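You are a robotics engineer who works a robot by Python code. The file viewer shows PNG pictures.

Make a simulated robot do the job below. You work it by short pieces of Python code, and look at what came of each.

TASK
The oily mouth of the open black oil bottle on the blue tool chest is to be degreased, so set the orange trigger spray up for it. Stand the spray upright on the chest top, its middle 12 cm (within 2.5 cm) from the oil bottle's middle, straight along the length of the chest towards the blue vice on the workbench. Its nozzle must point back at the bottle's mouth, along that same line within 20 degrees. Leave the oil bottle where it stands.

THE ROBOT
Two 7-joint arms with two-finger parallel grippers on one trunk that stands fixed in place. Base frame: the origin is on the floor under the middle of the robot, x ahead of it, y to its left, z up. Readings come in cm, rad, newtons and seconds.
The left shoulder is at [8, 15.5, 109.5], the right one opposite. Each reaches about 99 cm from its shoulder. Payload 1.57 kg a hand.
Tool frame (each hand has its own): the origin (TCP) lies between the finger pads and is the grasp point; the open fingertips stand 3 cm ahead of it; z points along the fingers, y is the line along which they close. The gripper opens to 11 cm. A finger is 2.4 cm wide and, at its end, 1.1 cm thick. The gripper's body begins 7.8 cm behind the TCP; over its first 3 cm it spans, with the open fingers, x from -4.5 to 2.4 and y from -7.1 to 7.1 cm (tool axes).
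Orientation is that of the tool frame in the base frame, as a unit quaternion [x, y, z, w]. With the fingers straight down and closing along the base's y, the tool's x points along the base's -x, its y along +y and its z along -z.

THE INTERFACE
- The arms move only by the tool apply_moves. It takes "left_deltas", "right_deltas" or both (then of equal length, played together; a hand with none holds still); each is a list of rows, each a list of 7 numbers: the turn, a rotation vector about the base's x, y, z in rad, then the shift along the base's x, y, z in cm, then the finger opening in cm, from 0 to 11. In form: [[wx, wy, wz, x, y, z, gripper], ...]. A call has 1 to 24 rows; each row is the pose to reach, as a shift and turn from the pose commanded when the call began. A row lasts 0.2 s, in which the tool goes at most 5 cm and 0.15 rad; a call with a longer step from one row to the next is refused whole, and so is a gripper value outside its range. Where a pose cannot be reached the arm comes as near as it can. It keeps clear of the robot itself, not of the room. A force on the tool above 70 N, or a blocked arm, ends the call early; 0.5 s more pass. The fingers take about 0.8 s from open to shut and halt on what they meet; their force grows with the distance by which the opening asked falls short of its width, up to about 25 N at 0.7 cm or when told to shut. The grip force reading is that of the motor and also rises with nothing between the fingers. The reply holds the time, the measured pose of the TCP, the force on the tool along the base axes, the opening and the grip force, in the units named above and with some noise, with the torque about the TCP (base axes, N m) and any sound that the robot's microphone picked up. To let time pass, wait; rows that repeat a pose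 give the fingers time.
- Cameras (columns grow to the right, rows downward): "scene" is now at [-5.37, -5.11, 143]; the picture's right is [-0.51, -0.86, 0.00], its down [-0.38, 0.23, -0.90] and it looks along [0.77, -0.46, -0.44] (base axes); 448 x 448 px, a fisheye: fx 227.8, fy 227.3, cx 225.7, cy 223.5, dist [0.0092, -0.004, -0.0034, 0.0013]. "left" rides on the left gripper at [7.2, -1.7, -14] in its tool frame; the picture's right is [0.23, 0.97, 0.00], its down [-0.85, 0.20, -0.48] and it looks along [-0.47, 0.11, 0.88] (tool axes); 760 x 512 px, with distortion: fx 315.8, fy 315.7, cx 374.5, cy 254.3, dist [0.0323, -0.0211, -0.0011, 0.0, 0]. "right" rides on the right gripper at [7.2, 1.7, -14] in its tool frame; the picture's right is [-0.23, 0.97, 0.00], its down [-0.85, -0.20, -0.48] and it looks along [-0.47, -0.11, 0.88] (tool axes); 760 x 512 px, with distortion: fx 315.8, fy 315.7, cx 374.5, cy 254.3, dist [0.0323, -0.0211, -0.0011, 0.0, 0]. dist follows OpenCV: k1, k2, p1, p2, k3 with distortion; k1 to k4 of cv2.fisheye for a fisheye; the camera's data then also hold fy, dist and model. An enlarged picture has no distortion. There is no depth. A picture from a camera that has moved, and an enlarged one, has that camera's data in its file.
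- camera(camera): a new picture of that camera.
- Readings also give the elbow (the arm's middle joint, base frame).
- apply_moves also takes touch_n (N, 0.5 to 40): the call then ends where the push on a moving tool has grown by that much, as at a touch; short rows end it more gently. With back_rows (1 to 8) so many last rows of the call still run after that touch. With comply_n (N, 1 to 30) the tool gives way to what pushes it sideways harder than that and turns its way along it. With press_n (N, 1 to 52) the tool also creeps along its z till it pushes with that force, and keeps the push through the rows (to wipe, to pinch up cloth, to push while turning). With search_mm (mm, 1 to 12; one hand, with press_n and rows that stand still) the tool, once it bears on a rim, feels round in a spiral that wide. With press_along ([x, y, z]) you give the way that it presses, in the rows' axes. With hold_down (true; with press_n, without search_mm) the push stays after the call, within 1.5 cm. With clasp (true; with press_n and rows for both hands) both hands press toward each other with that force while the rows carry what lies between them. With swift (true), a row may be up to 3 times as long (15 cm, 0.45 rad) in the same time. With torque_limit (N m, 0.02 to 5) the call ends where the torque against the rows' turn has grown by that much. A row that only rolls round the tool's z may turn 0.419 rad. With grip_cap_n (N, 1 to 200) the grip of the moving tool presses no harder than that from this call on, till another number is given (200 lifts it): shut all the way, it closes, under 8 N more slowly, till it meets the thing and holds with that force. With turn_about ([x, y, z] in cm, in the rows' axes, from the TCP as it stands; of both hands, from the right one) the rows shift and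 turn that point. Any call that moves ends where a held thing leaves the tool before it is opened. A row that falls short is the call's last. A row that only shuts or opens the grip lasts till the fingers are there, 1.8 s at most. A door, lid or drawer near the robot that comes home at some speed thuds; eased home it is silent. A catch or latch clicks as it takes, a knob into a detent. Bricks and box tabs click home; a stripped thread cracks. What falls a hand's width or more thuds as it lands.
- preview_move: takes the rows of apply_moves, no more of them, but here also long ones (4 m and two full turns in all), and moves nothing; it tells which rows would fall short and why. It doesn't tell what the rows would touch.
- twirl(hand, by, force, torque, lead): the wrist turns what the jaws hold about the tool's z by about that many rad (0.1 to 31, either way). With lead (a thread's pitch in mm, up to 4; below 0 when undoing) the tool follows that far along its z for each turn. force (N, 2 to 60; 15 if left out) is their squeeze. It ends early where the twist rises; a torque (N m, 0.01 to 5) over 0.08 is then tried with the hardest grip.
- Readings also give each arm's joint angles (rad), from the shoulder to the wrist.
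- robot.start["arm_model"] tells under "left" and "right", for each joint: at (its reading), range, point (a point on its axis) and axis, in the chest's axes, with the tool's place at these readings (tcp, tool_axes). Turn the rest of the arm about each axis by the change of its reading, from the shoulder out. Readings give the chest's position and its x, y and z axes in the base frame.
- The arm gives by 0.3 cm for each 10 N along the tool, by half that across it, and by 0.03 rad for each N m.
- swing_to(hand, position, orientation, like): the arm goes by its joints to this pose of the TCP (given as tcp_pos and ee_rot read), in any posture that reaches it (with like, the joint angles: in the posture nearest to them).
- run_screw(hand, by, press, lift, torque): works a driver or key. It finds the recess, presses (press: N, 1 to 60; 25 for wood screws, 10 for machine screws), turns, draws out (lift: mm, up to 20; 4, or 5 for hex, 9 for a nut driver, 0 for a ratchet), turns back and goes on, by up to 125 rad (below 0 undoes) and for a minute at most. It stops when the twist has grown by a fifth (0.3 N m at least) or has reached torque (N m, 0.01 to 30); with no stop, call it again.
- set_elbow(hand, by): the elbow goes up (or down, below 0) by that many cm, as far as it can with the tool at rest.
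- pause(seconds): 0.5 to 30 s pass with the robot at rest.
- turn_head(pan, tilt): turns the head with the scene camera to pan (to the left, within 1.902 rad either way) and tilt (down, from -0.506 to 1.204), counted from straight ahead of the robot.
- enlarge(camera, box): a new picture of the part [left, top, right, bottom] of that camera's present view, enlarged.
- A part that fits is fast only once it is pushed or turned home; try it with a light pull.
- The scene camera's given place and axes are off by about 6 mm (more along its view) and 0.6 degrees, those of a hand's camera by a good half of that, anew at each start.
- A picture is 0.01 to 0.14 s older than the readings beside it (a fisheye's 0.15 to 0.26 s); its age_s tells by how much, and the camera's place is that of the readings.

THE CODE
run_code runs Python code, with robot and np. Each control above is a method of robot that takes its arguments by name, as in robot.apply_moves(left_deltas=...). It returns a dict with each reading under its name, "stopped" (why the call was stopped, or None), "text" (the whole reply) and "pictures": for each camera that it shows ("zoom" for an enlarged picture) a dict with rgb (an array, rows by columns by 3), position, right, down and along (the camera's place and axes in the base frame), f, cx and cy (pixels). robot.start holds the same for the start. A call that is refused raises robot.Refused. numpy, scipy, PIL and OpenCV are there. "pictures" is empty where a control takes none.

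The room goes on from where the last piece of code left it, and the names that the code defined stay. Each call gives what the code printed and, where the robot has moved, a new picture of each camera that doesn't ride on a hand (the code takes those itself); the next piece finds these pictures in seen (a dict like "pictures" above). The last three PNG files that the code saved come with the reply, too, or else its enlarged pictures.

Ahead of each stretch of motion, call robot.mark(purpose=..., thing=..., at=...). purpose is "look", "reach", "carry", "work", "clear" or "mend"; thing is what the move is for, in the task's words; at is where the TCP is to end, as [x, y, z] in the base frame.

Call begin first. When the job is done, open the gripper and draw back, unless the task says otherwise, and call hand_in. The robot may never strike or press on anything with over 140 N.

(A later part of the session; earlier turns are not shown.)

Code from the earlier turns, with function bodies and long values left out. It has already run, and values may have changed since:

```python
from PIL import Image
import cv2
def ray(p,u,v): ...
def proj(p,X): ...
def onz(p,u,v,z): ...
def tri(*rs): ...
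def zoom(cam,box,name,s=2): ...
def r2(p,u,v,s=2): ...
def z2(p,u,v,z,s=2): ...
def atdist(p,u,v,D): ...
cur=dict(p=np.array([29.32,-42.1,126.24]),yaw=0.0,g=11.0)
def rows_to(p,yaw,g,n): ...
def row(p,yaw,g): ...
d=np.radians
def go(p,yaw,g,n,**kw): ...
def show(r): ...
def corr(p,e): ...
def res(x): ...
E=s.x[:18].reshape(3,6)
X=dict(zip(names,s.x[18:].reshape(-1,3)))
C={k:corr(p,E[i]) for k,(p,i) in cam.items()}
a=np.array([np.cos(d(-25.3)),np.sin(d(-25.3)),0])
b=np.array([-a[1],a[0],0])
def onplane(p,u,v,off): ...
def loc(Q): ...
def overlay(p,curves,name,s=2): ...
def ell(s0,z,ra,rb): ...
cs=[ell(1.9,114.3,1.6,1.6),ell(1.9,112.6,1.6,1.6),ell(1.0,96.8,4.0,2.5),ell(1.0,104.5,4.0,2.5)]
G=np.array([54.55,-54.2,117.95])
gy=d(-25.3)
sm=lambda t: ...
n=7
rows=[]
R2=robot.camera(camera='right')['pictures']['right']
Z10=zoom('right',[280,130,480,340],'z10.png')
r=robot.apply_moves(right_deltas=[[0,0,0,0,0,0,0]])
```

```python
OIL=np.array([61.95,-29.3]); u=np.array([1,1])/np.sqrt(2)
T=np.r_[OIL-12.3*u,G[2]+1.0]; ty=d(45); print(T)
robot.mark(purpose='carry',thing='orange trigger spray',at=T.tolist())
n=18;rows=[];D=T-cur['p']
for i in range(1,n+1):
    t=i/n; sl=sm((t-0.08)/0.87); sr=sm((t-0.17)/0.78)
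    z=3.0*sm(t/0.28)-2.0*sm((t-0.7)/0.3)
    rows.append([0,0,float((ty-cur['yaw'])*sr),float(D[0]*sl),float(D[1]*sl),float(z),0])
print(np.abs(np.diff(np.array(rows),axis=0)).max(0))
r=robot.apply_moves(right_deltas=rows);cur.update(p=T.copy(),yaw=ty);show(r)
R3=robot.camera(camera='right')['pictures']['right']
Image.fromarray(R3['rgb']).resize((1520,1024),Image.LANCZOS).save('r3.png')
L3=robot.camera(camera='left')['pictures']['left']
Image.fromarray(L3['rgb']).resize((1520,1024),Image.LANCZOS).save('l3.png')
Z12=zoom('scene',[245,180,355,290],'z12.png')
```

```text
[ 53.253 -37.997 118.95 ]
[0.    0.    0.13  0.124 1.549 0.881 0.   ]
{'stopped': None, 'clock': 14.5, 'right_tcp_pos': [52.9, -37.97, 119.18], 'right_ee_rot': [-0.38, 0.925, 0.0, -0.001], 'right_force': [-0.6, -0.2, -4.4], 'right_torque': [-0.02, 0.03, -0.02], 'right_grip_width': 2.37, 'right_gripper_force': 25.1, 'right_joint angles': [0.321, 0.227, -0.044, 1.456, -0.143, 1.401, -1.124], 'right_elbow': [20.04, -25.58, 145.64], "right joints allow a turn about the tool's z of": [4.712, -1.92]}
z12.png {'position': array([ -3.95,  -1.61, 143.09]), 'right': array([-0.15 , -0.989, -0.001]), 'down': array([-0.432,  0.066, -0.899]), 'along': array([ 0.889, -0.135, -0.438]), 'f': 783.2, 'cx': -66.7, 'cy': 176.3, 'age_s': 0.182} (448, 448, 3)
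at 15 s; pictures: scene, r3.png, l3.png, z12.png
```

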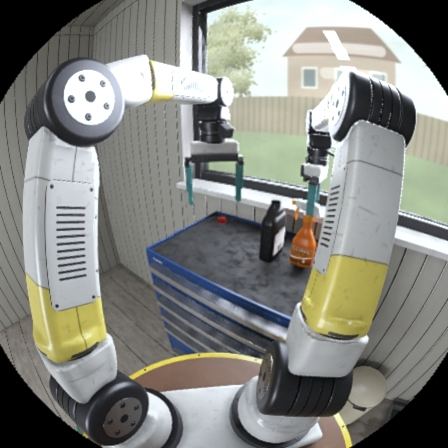

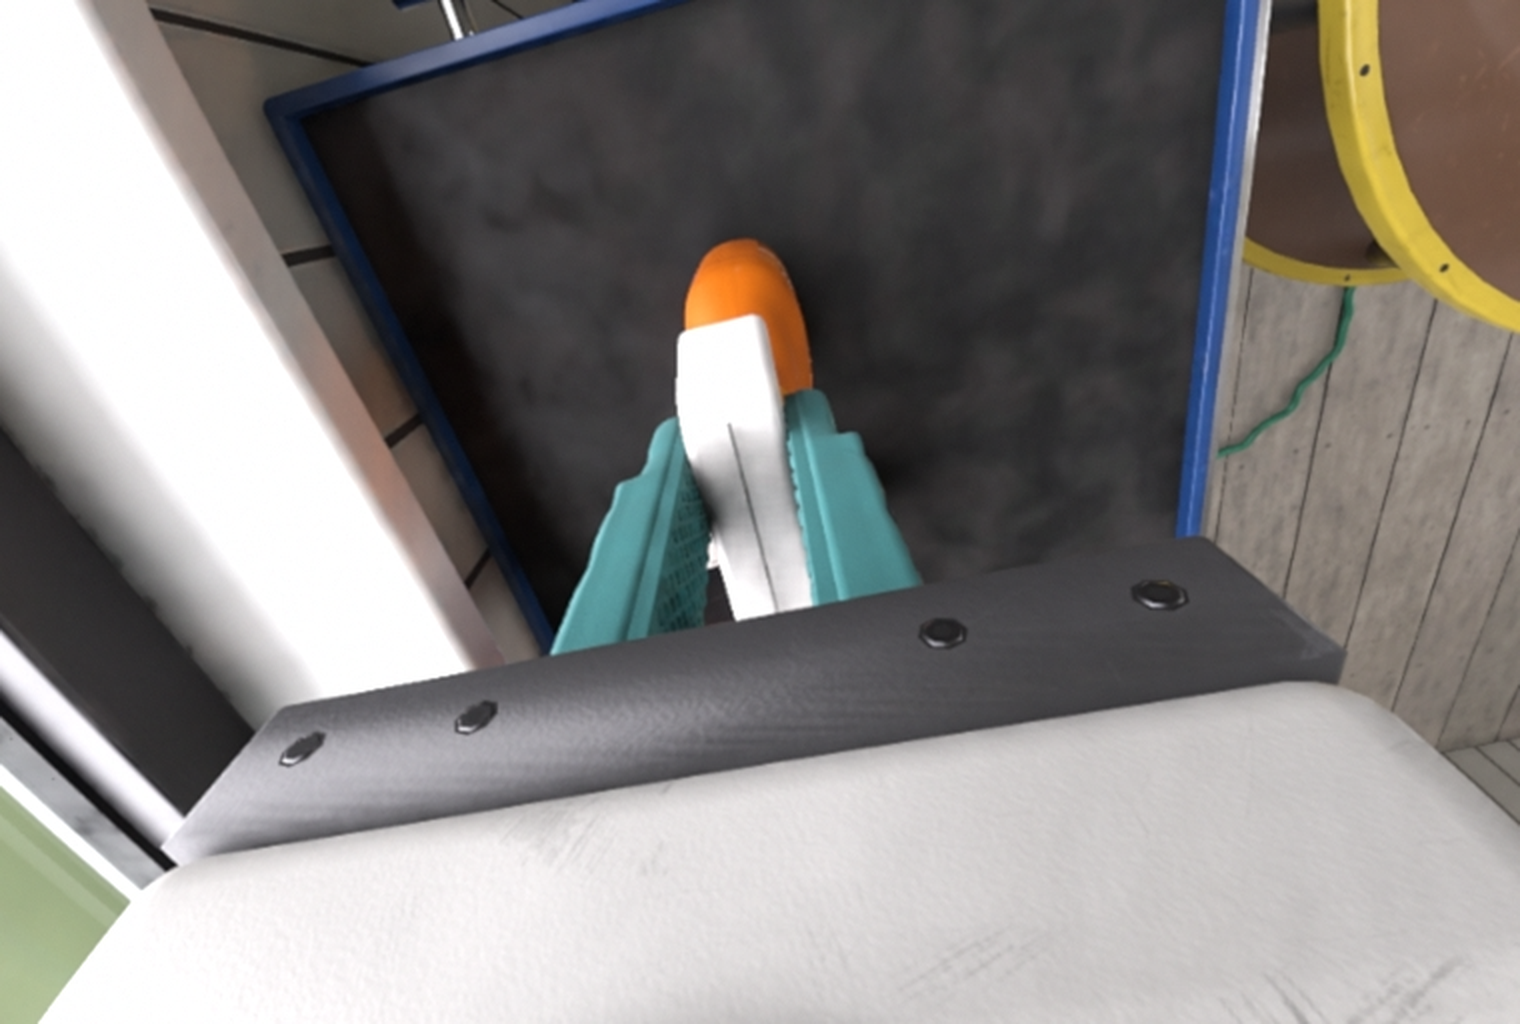

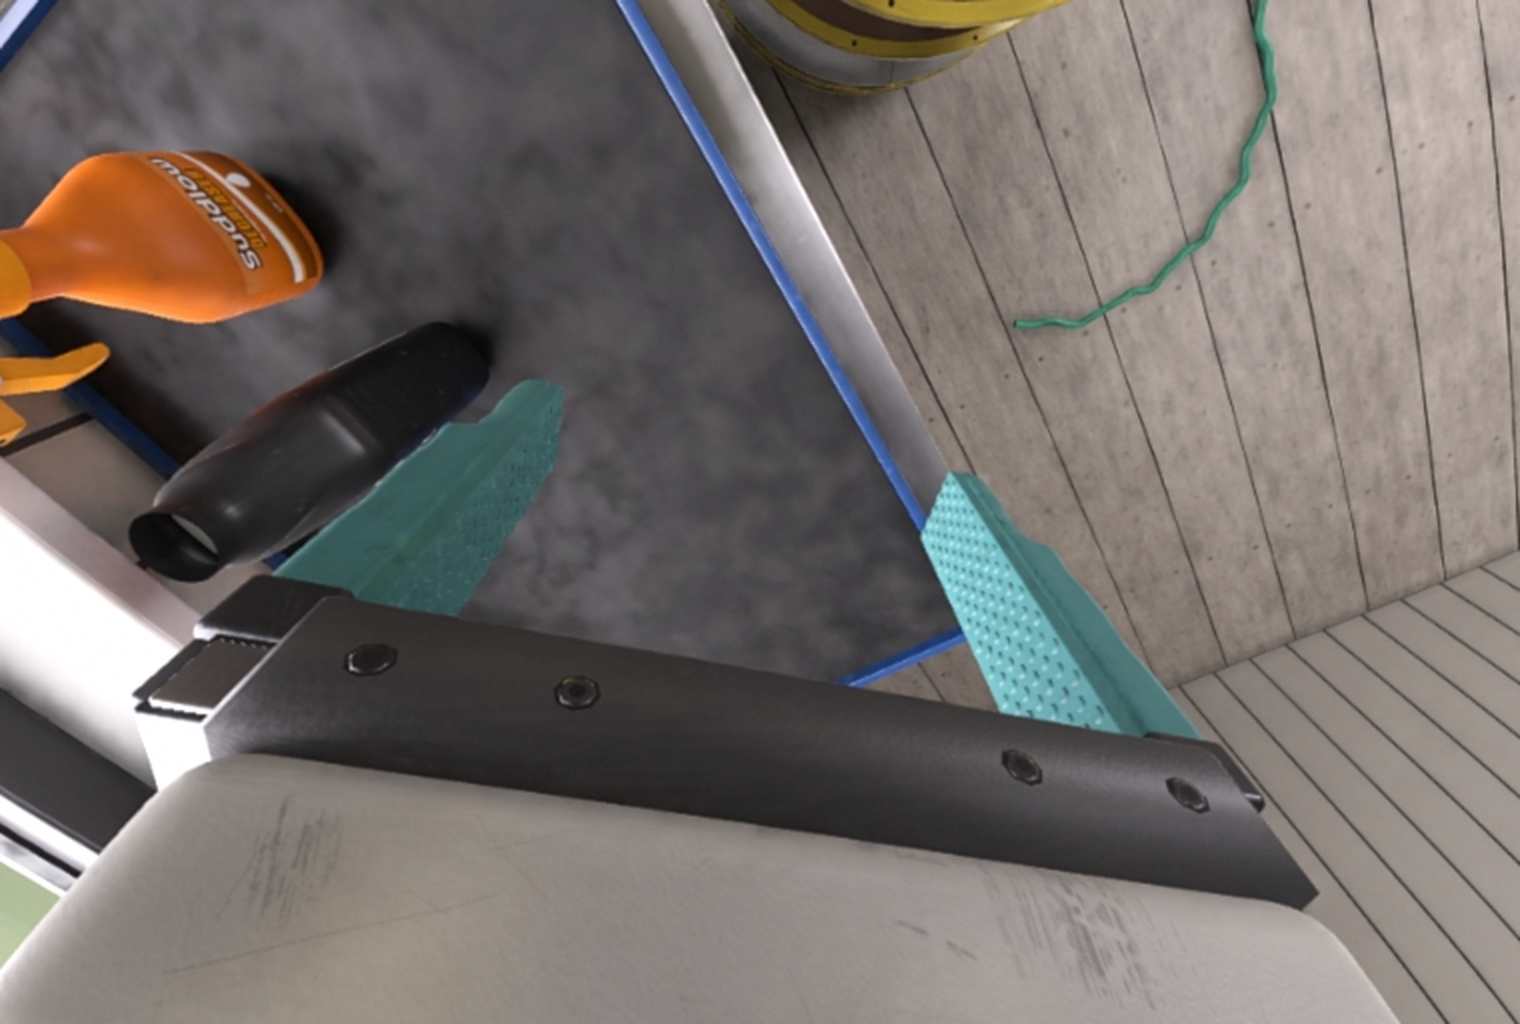

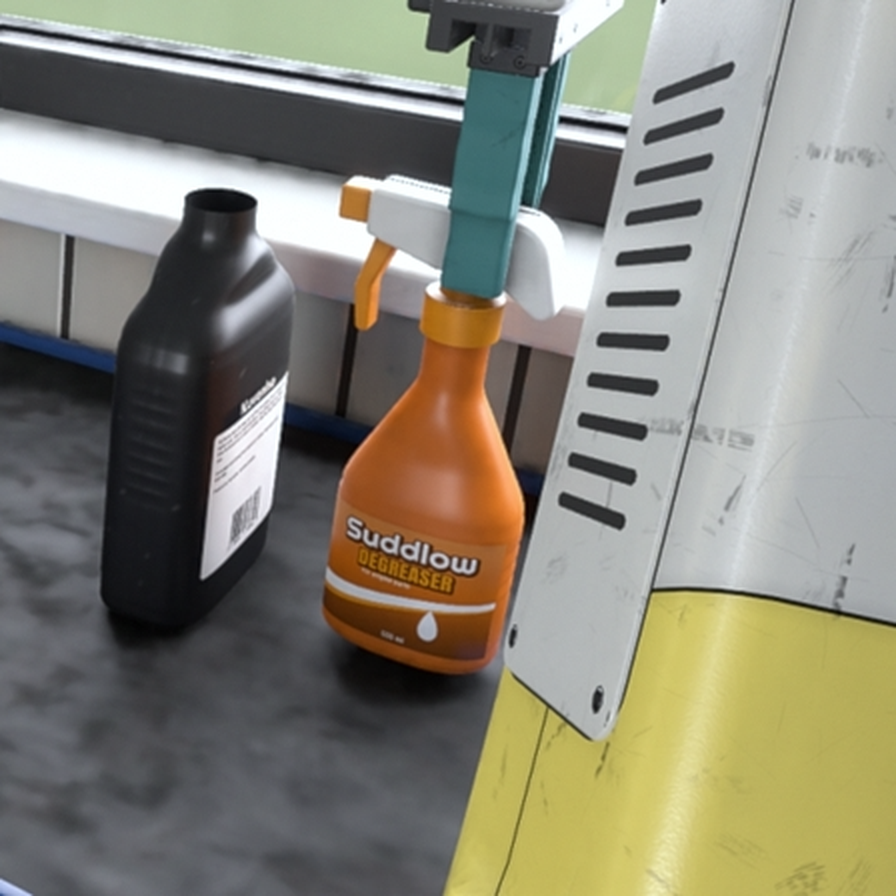

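```python
T2=T+np.array([0.3,0,-1.3])
robot.mark(purpose='carry',thing='orange trigger spray',at=T2.tolist())
rows=[[0,0,0,0.15,0,-0.3,0],[0,0,0,0.3,0,-0.65,0],[0,0,0,0.3,0,-0.9,0],[0,0,0,0.3,0,-1.1,0],[0,0,0,0.3,0,-1.25,0]]
r=robot.apply_moves(right_deltas=rows,touch_n=3.5);show(r)
Z13=zoom('scene',[245,180,355,290],'z13.png')
```

```text
{'stopped': None, 'clock': 15.8, 'right_tcp_pos': [53.28, -37.93, 117.96], 'right_ee_rot': [-0.384, 0.924, 0.001, -0.002], 'right_force': [0.1, 0.3, -2.6], 'right_torque': [-0.02, -0.01, 0.0], 'right_grip_width': 2.37, 'right_gripper_force': 25.1, 'right_joint angles': [0.323, 0.241, -0.044, 1.47, -0.143, 1.377, -1.127], 'right_elbow': [20.2, -25.73, 145.35], "right joints allow a turn about the tool's z of": [4.712, -1.92]}
z13.png {'position': array([ -3.97,  -1.6 , 143.09]), 'right': array([-0.15 , -0.989, -0.001]), 'down': array([-0.432,  0.066, -0.899]), 'along': array([ 0.889, -0.135, -0.437]), 'f': 783.2, 'cx': -66.7, 'cy': 176.3, 'age_s': 0.186} (448, 448, 3)
at 16 s; pictures: scene, z13.png
```

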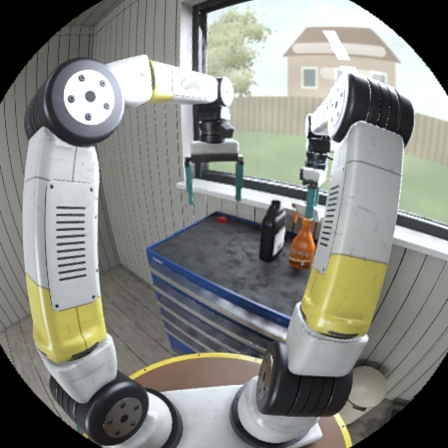

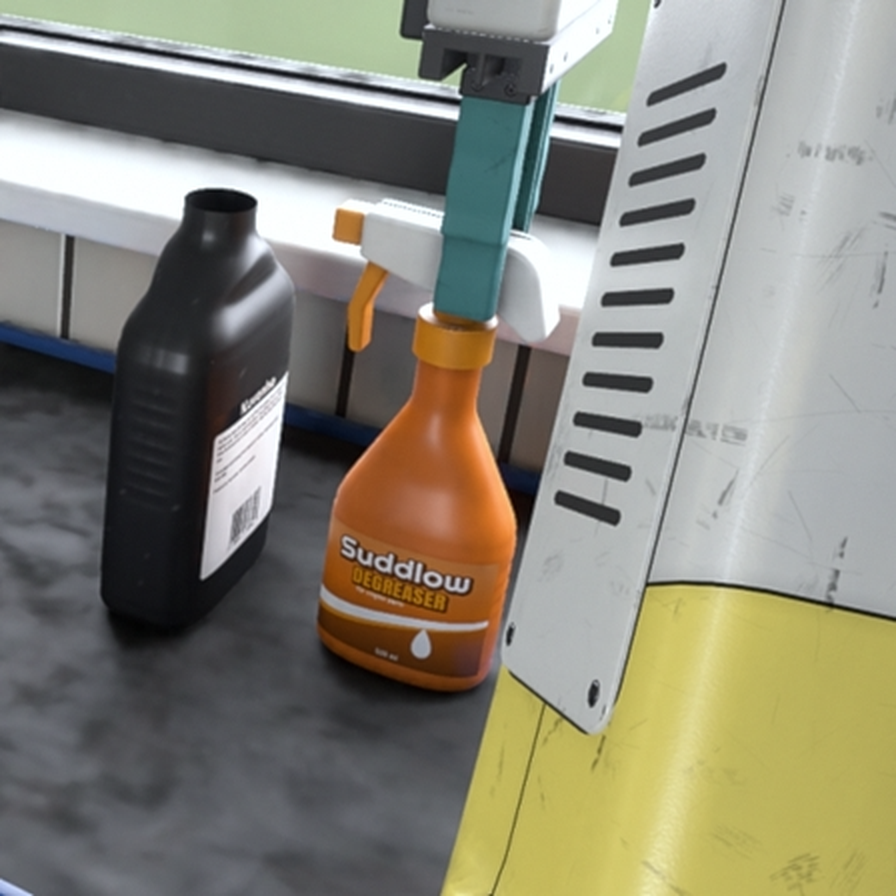

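```python
cur['p']=T+np.array([0.3,0,-1.25])
A=np.r_[u,0];B=np.array([-u[1],u[0],0])
def ell2(c,z,ra,rb):
    t=np.linspace(0,2*np.pi,60)[:,None]; return np.r_[c,z]+ra*np.cos(t)*A+rb*np.sin(t)*B
c0=OIL-12*u
cs=[ell2(c0,114.6,1.58,1.58),ell2(c0,113,1.58,1.58),ell2(c0,97.1,4.1,2.55),ell2(c0,104.5,4.15,2.6),ell2(OIL,117.4,1.65,1.65),[np.r_[c0,119],np.r_[OIL,119]]]
Z14=zoom('left',[0,50,270,310],'z14.png')
overlay(corr(Z13,E[0]),cs,'z13.png');overlay(corr(Z14,E[1]),cs,'z14.png')
```

```text
z14.png {'position': array([ 43.49,  -9.73, 139.47]), 'right': array([-0.227,  0.974,  0.001]), 'down': array([0.856, 0.199, 0.477]), 'along': array([ 0.465,  0.109, -0.879]), 'f': 615.3, 'cx': 787.0, 'cy': 401.5, 'age_s': 0.036} (511, 760, 3)
at 16 s; pictures: z13.png, z14.png
```

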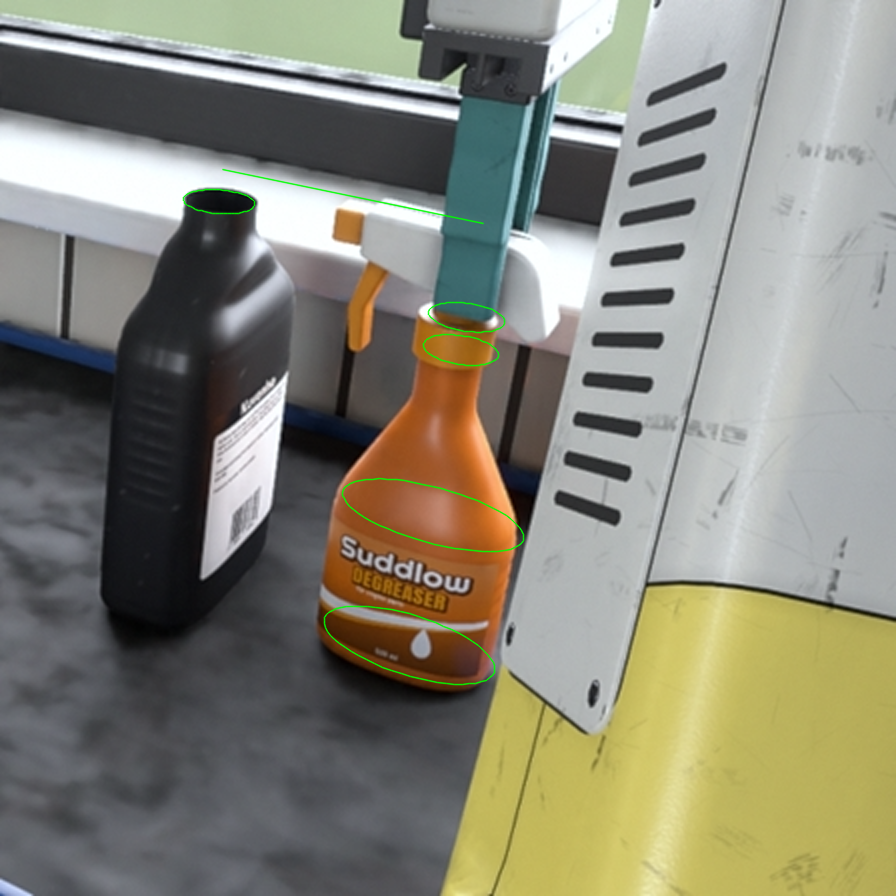

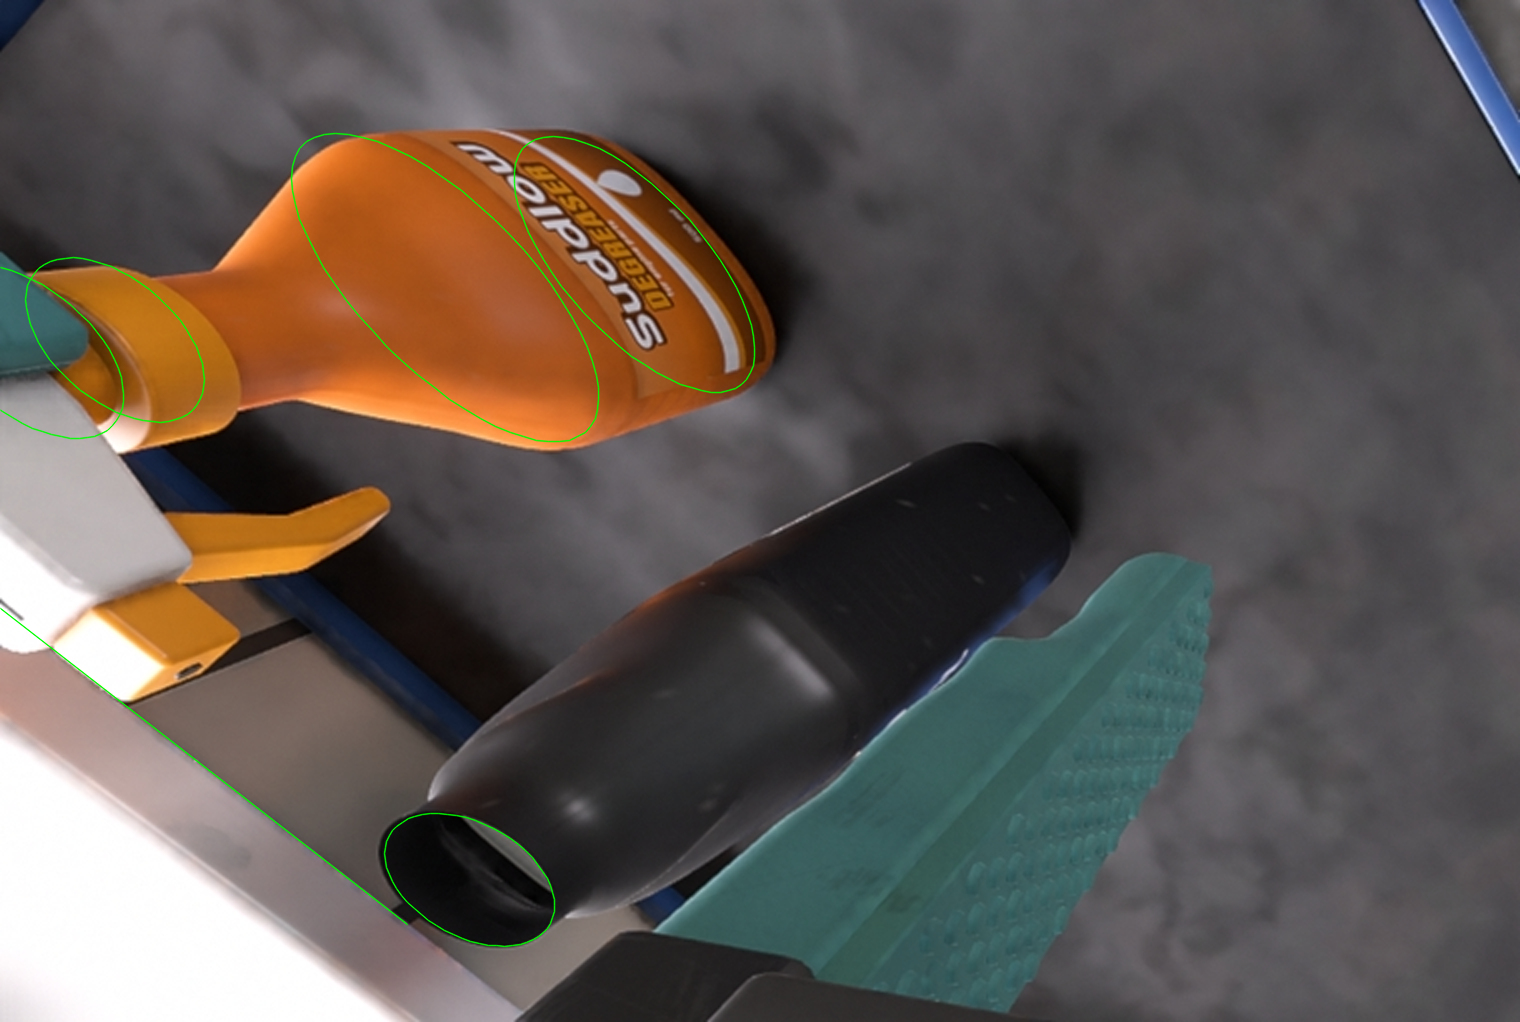

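```python
end=cur['p']+np.array([-7,-7,13])
robot.mark(purpose='clear',thing='orange trigger spray',at=end.tolist())
r=robot.apply_moves(right_deltas=[[0,0,0,0,0,-0.1,0],[0,0,0,0,0,-0.1,7.5]]);show(r)
assert r['right_grip_width']>6.5
n=10;rows=[]
for i in range(1,n+1):
    t=i/n; sl=sm((t-0.35)/0.65)
    rows.append([0,0,0,-7*sl,-7*sl,13.1*sm(t/0.85),7.5])
r=robot.apply_moves(right_deltas=rows);show(r)
Z15=zoom('scene',[245,180,355,290],'z15.png')
Z16=zoom('left',[0,50,270,310],'z16.png')
overlay(corr(Z15,E[0]),cs,'z15.png');overlay(corr(Z16,E[1]),cs,'z16.png')
R4=robot.camera(camera='right')['pictures']['right']
overlay(corr(R4,E[2]),cs,'r4.png')
```

```text
{'stopped': None, 'clock': 17.5, 'right_tcp_pos': [53.32, -38.02, 117.67], 'right_ee_rot': [-0.385, 0.923, 0.001, -0.002], 'right_force': [0.1, -0.3, 0.2], 'right_torque': [0.0, 0.04, -0.03], 'right_grip_width': 7.52, 'right_gripper_force': 0.0, 'right_joint angles': [0.325, 0.241, -0.044, 1.48, -0.141, 1.367, -1.129], 'right_elbow': [20.2, -25.73, 145.35], "right joints allow a turn about the tool's z of": [4.712, -1.92]}
{'stopped': None, 'clock': 19.9, 'right_tcp_pos': [46.43, -45.04, 130.82], 'right_ee_rot': [-0.385, 0.923, 0.002, -0.001], 'right_force': [-0.3, -0.3, -0.1], 'right_torque': [0.01, 0.0, 0.0], 'right_grip_width': 7.52, 'right_gripper_force': 0.1, 'right_joint angles': [0.443, 0.183, -0.099, 1.147, -0.119, 1.728, -1.353], 'right_elbow': [17.38, -26.38, 146.14], "right joints allow a turn about the tool's z of": [4.363, -1.745]}
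z15.png {'position': array([ -4.  ,  -1.61, 143.08]), 'right': array([-0.15 , -0.989, -0.001]), 'down': array([-0.432,  0.066, -0.899]), 'along': array([ 0.889, -0.135, -0.437]), 'f': 783.2, 'cx': -66.7, 'cy': 176.3, 'age_s': 0.182} (448, 448, 3)
z16.png {'position': array([ 43.51,  -9.74, 139.46]), 'right': array([-0.227,  0.974,  0.001]), 'down': array([0.856, 0.199, 0.477]), 'along': array([ 0.465,  0.109, -0.879]), 'f': 615.3, 'cx': 787.0, 'cy': 401.5, 'age_s': 0.031} (511, 760, 3)
at 20 s; pictures: scene, z15.png, z16.png, r4.png
```

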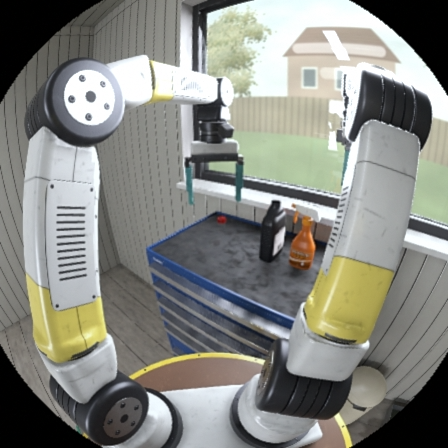

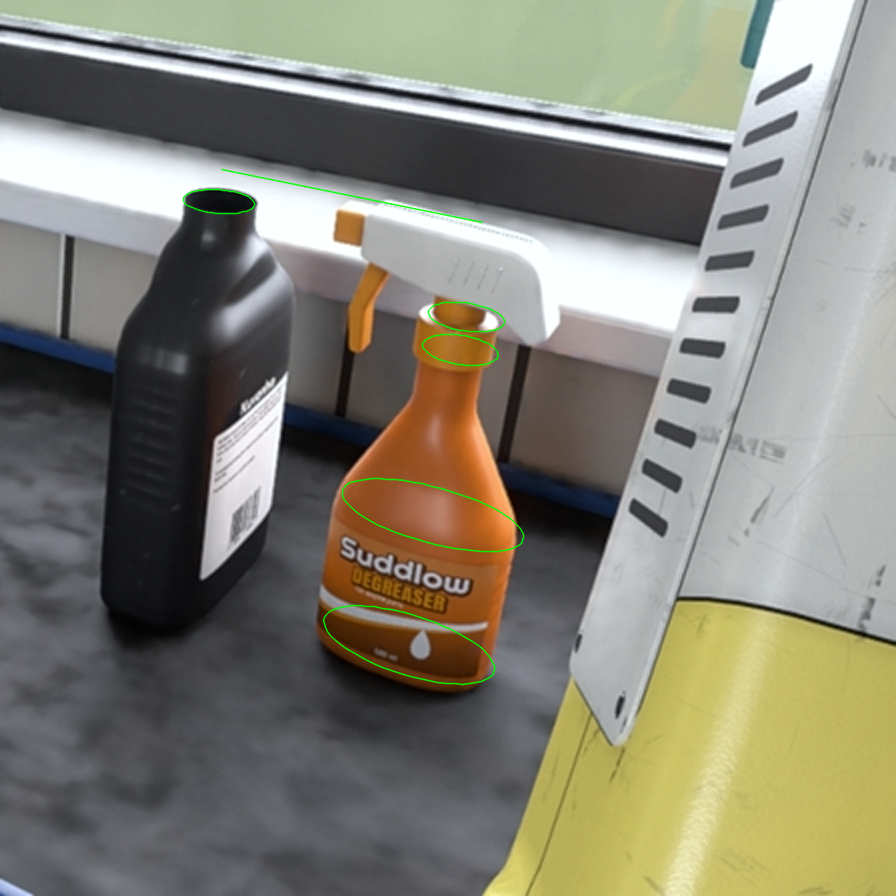

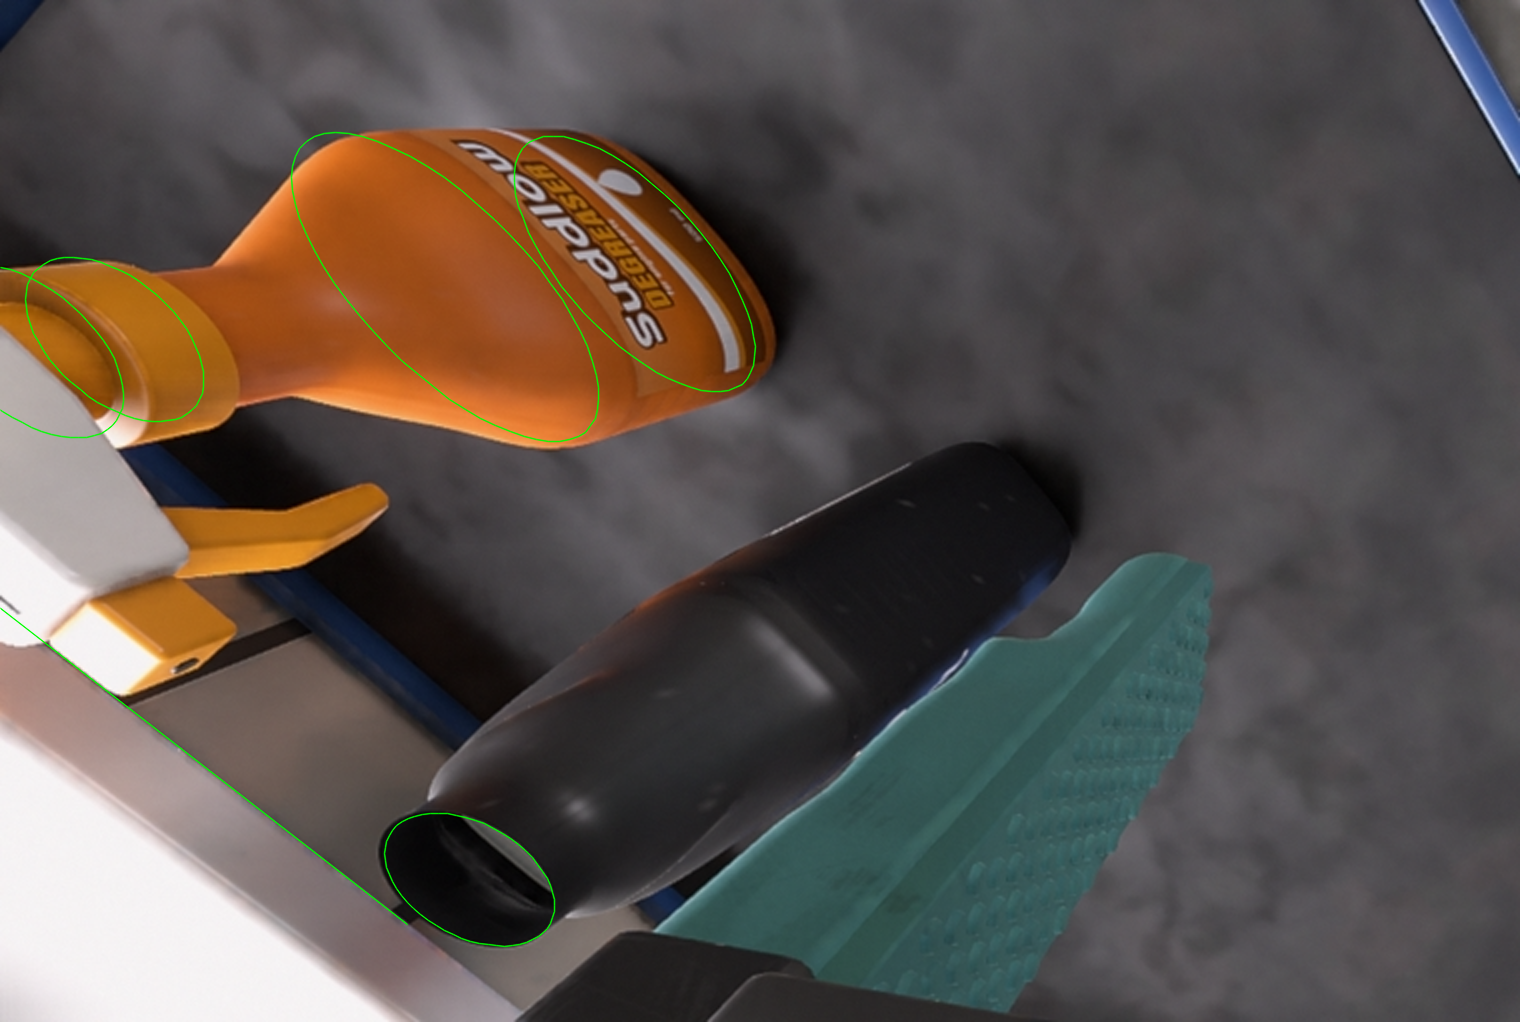

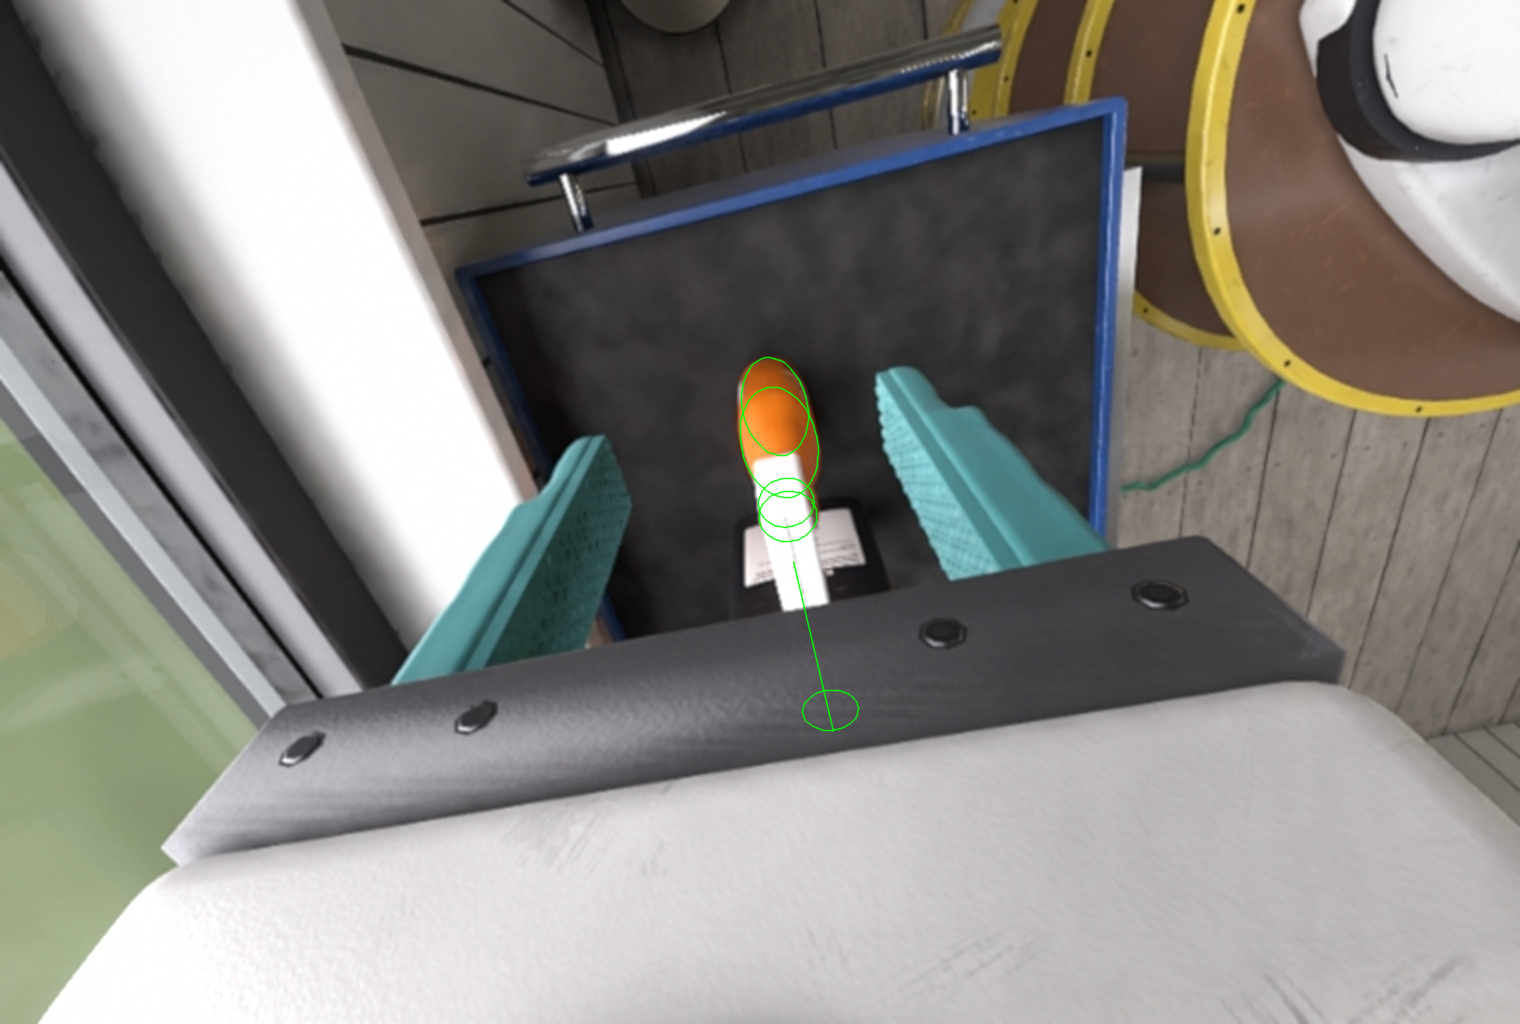

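Request:
hand_in()

```text
Handed in.
```

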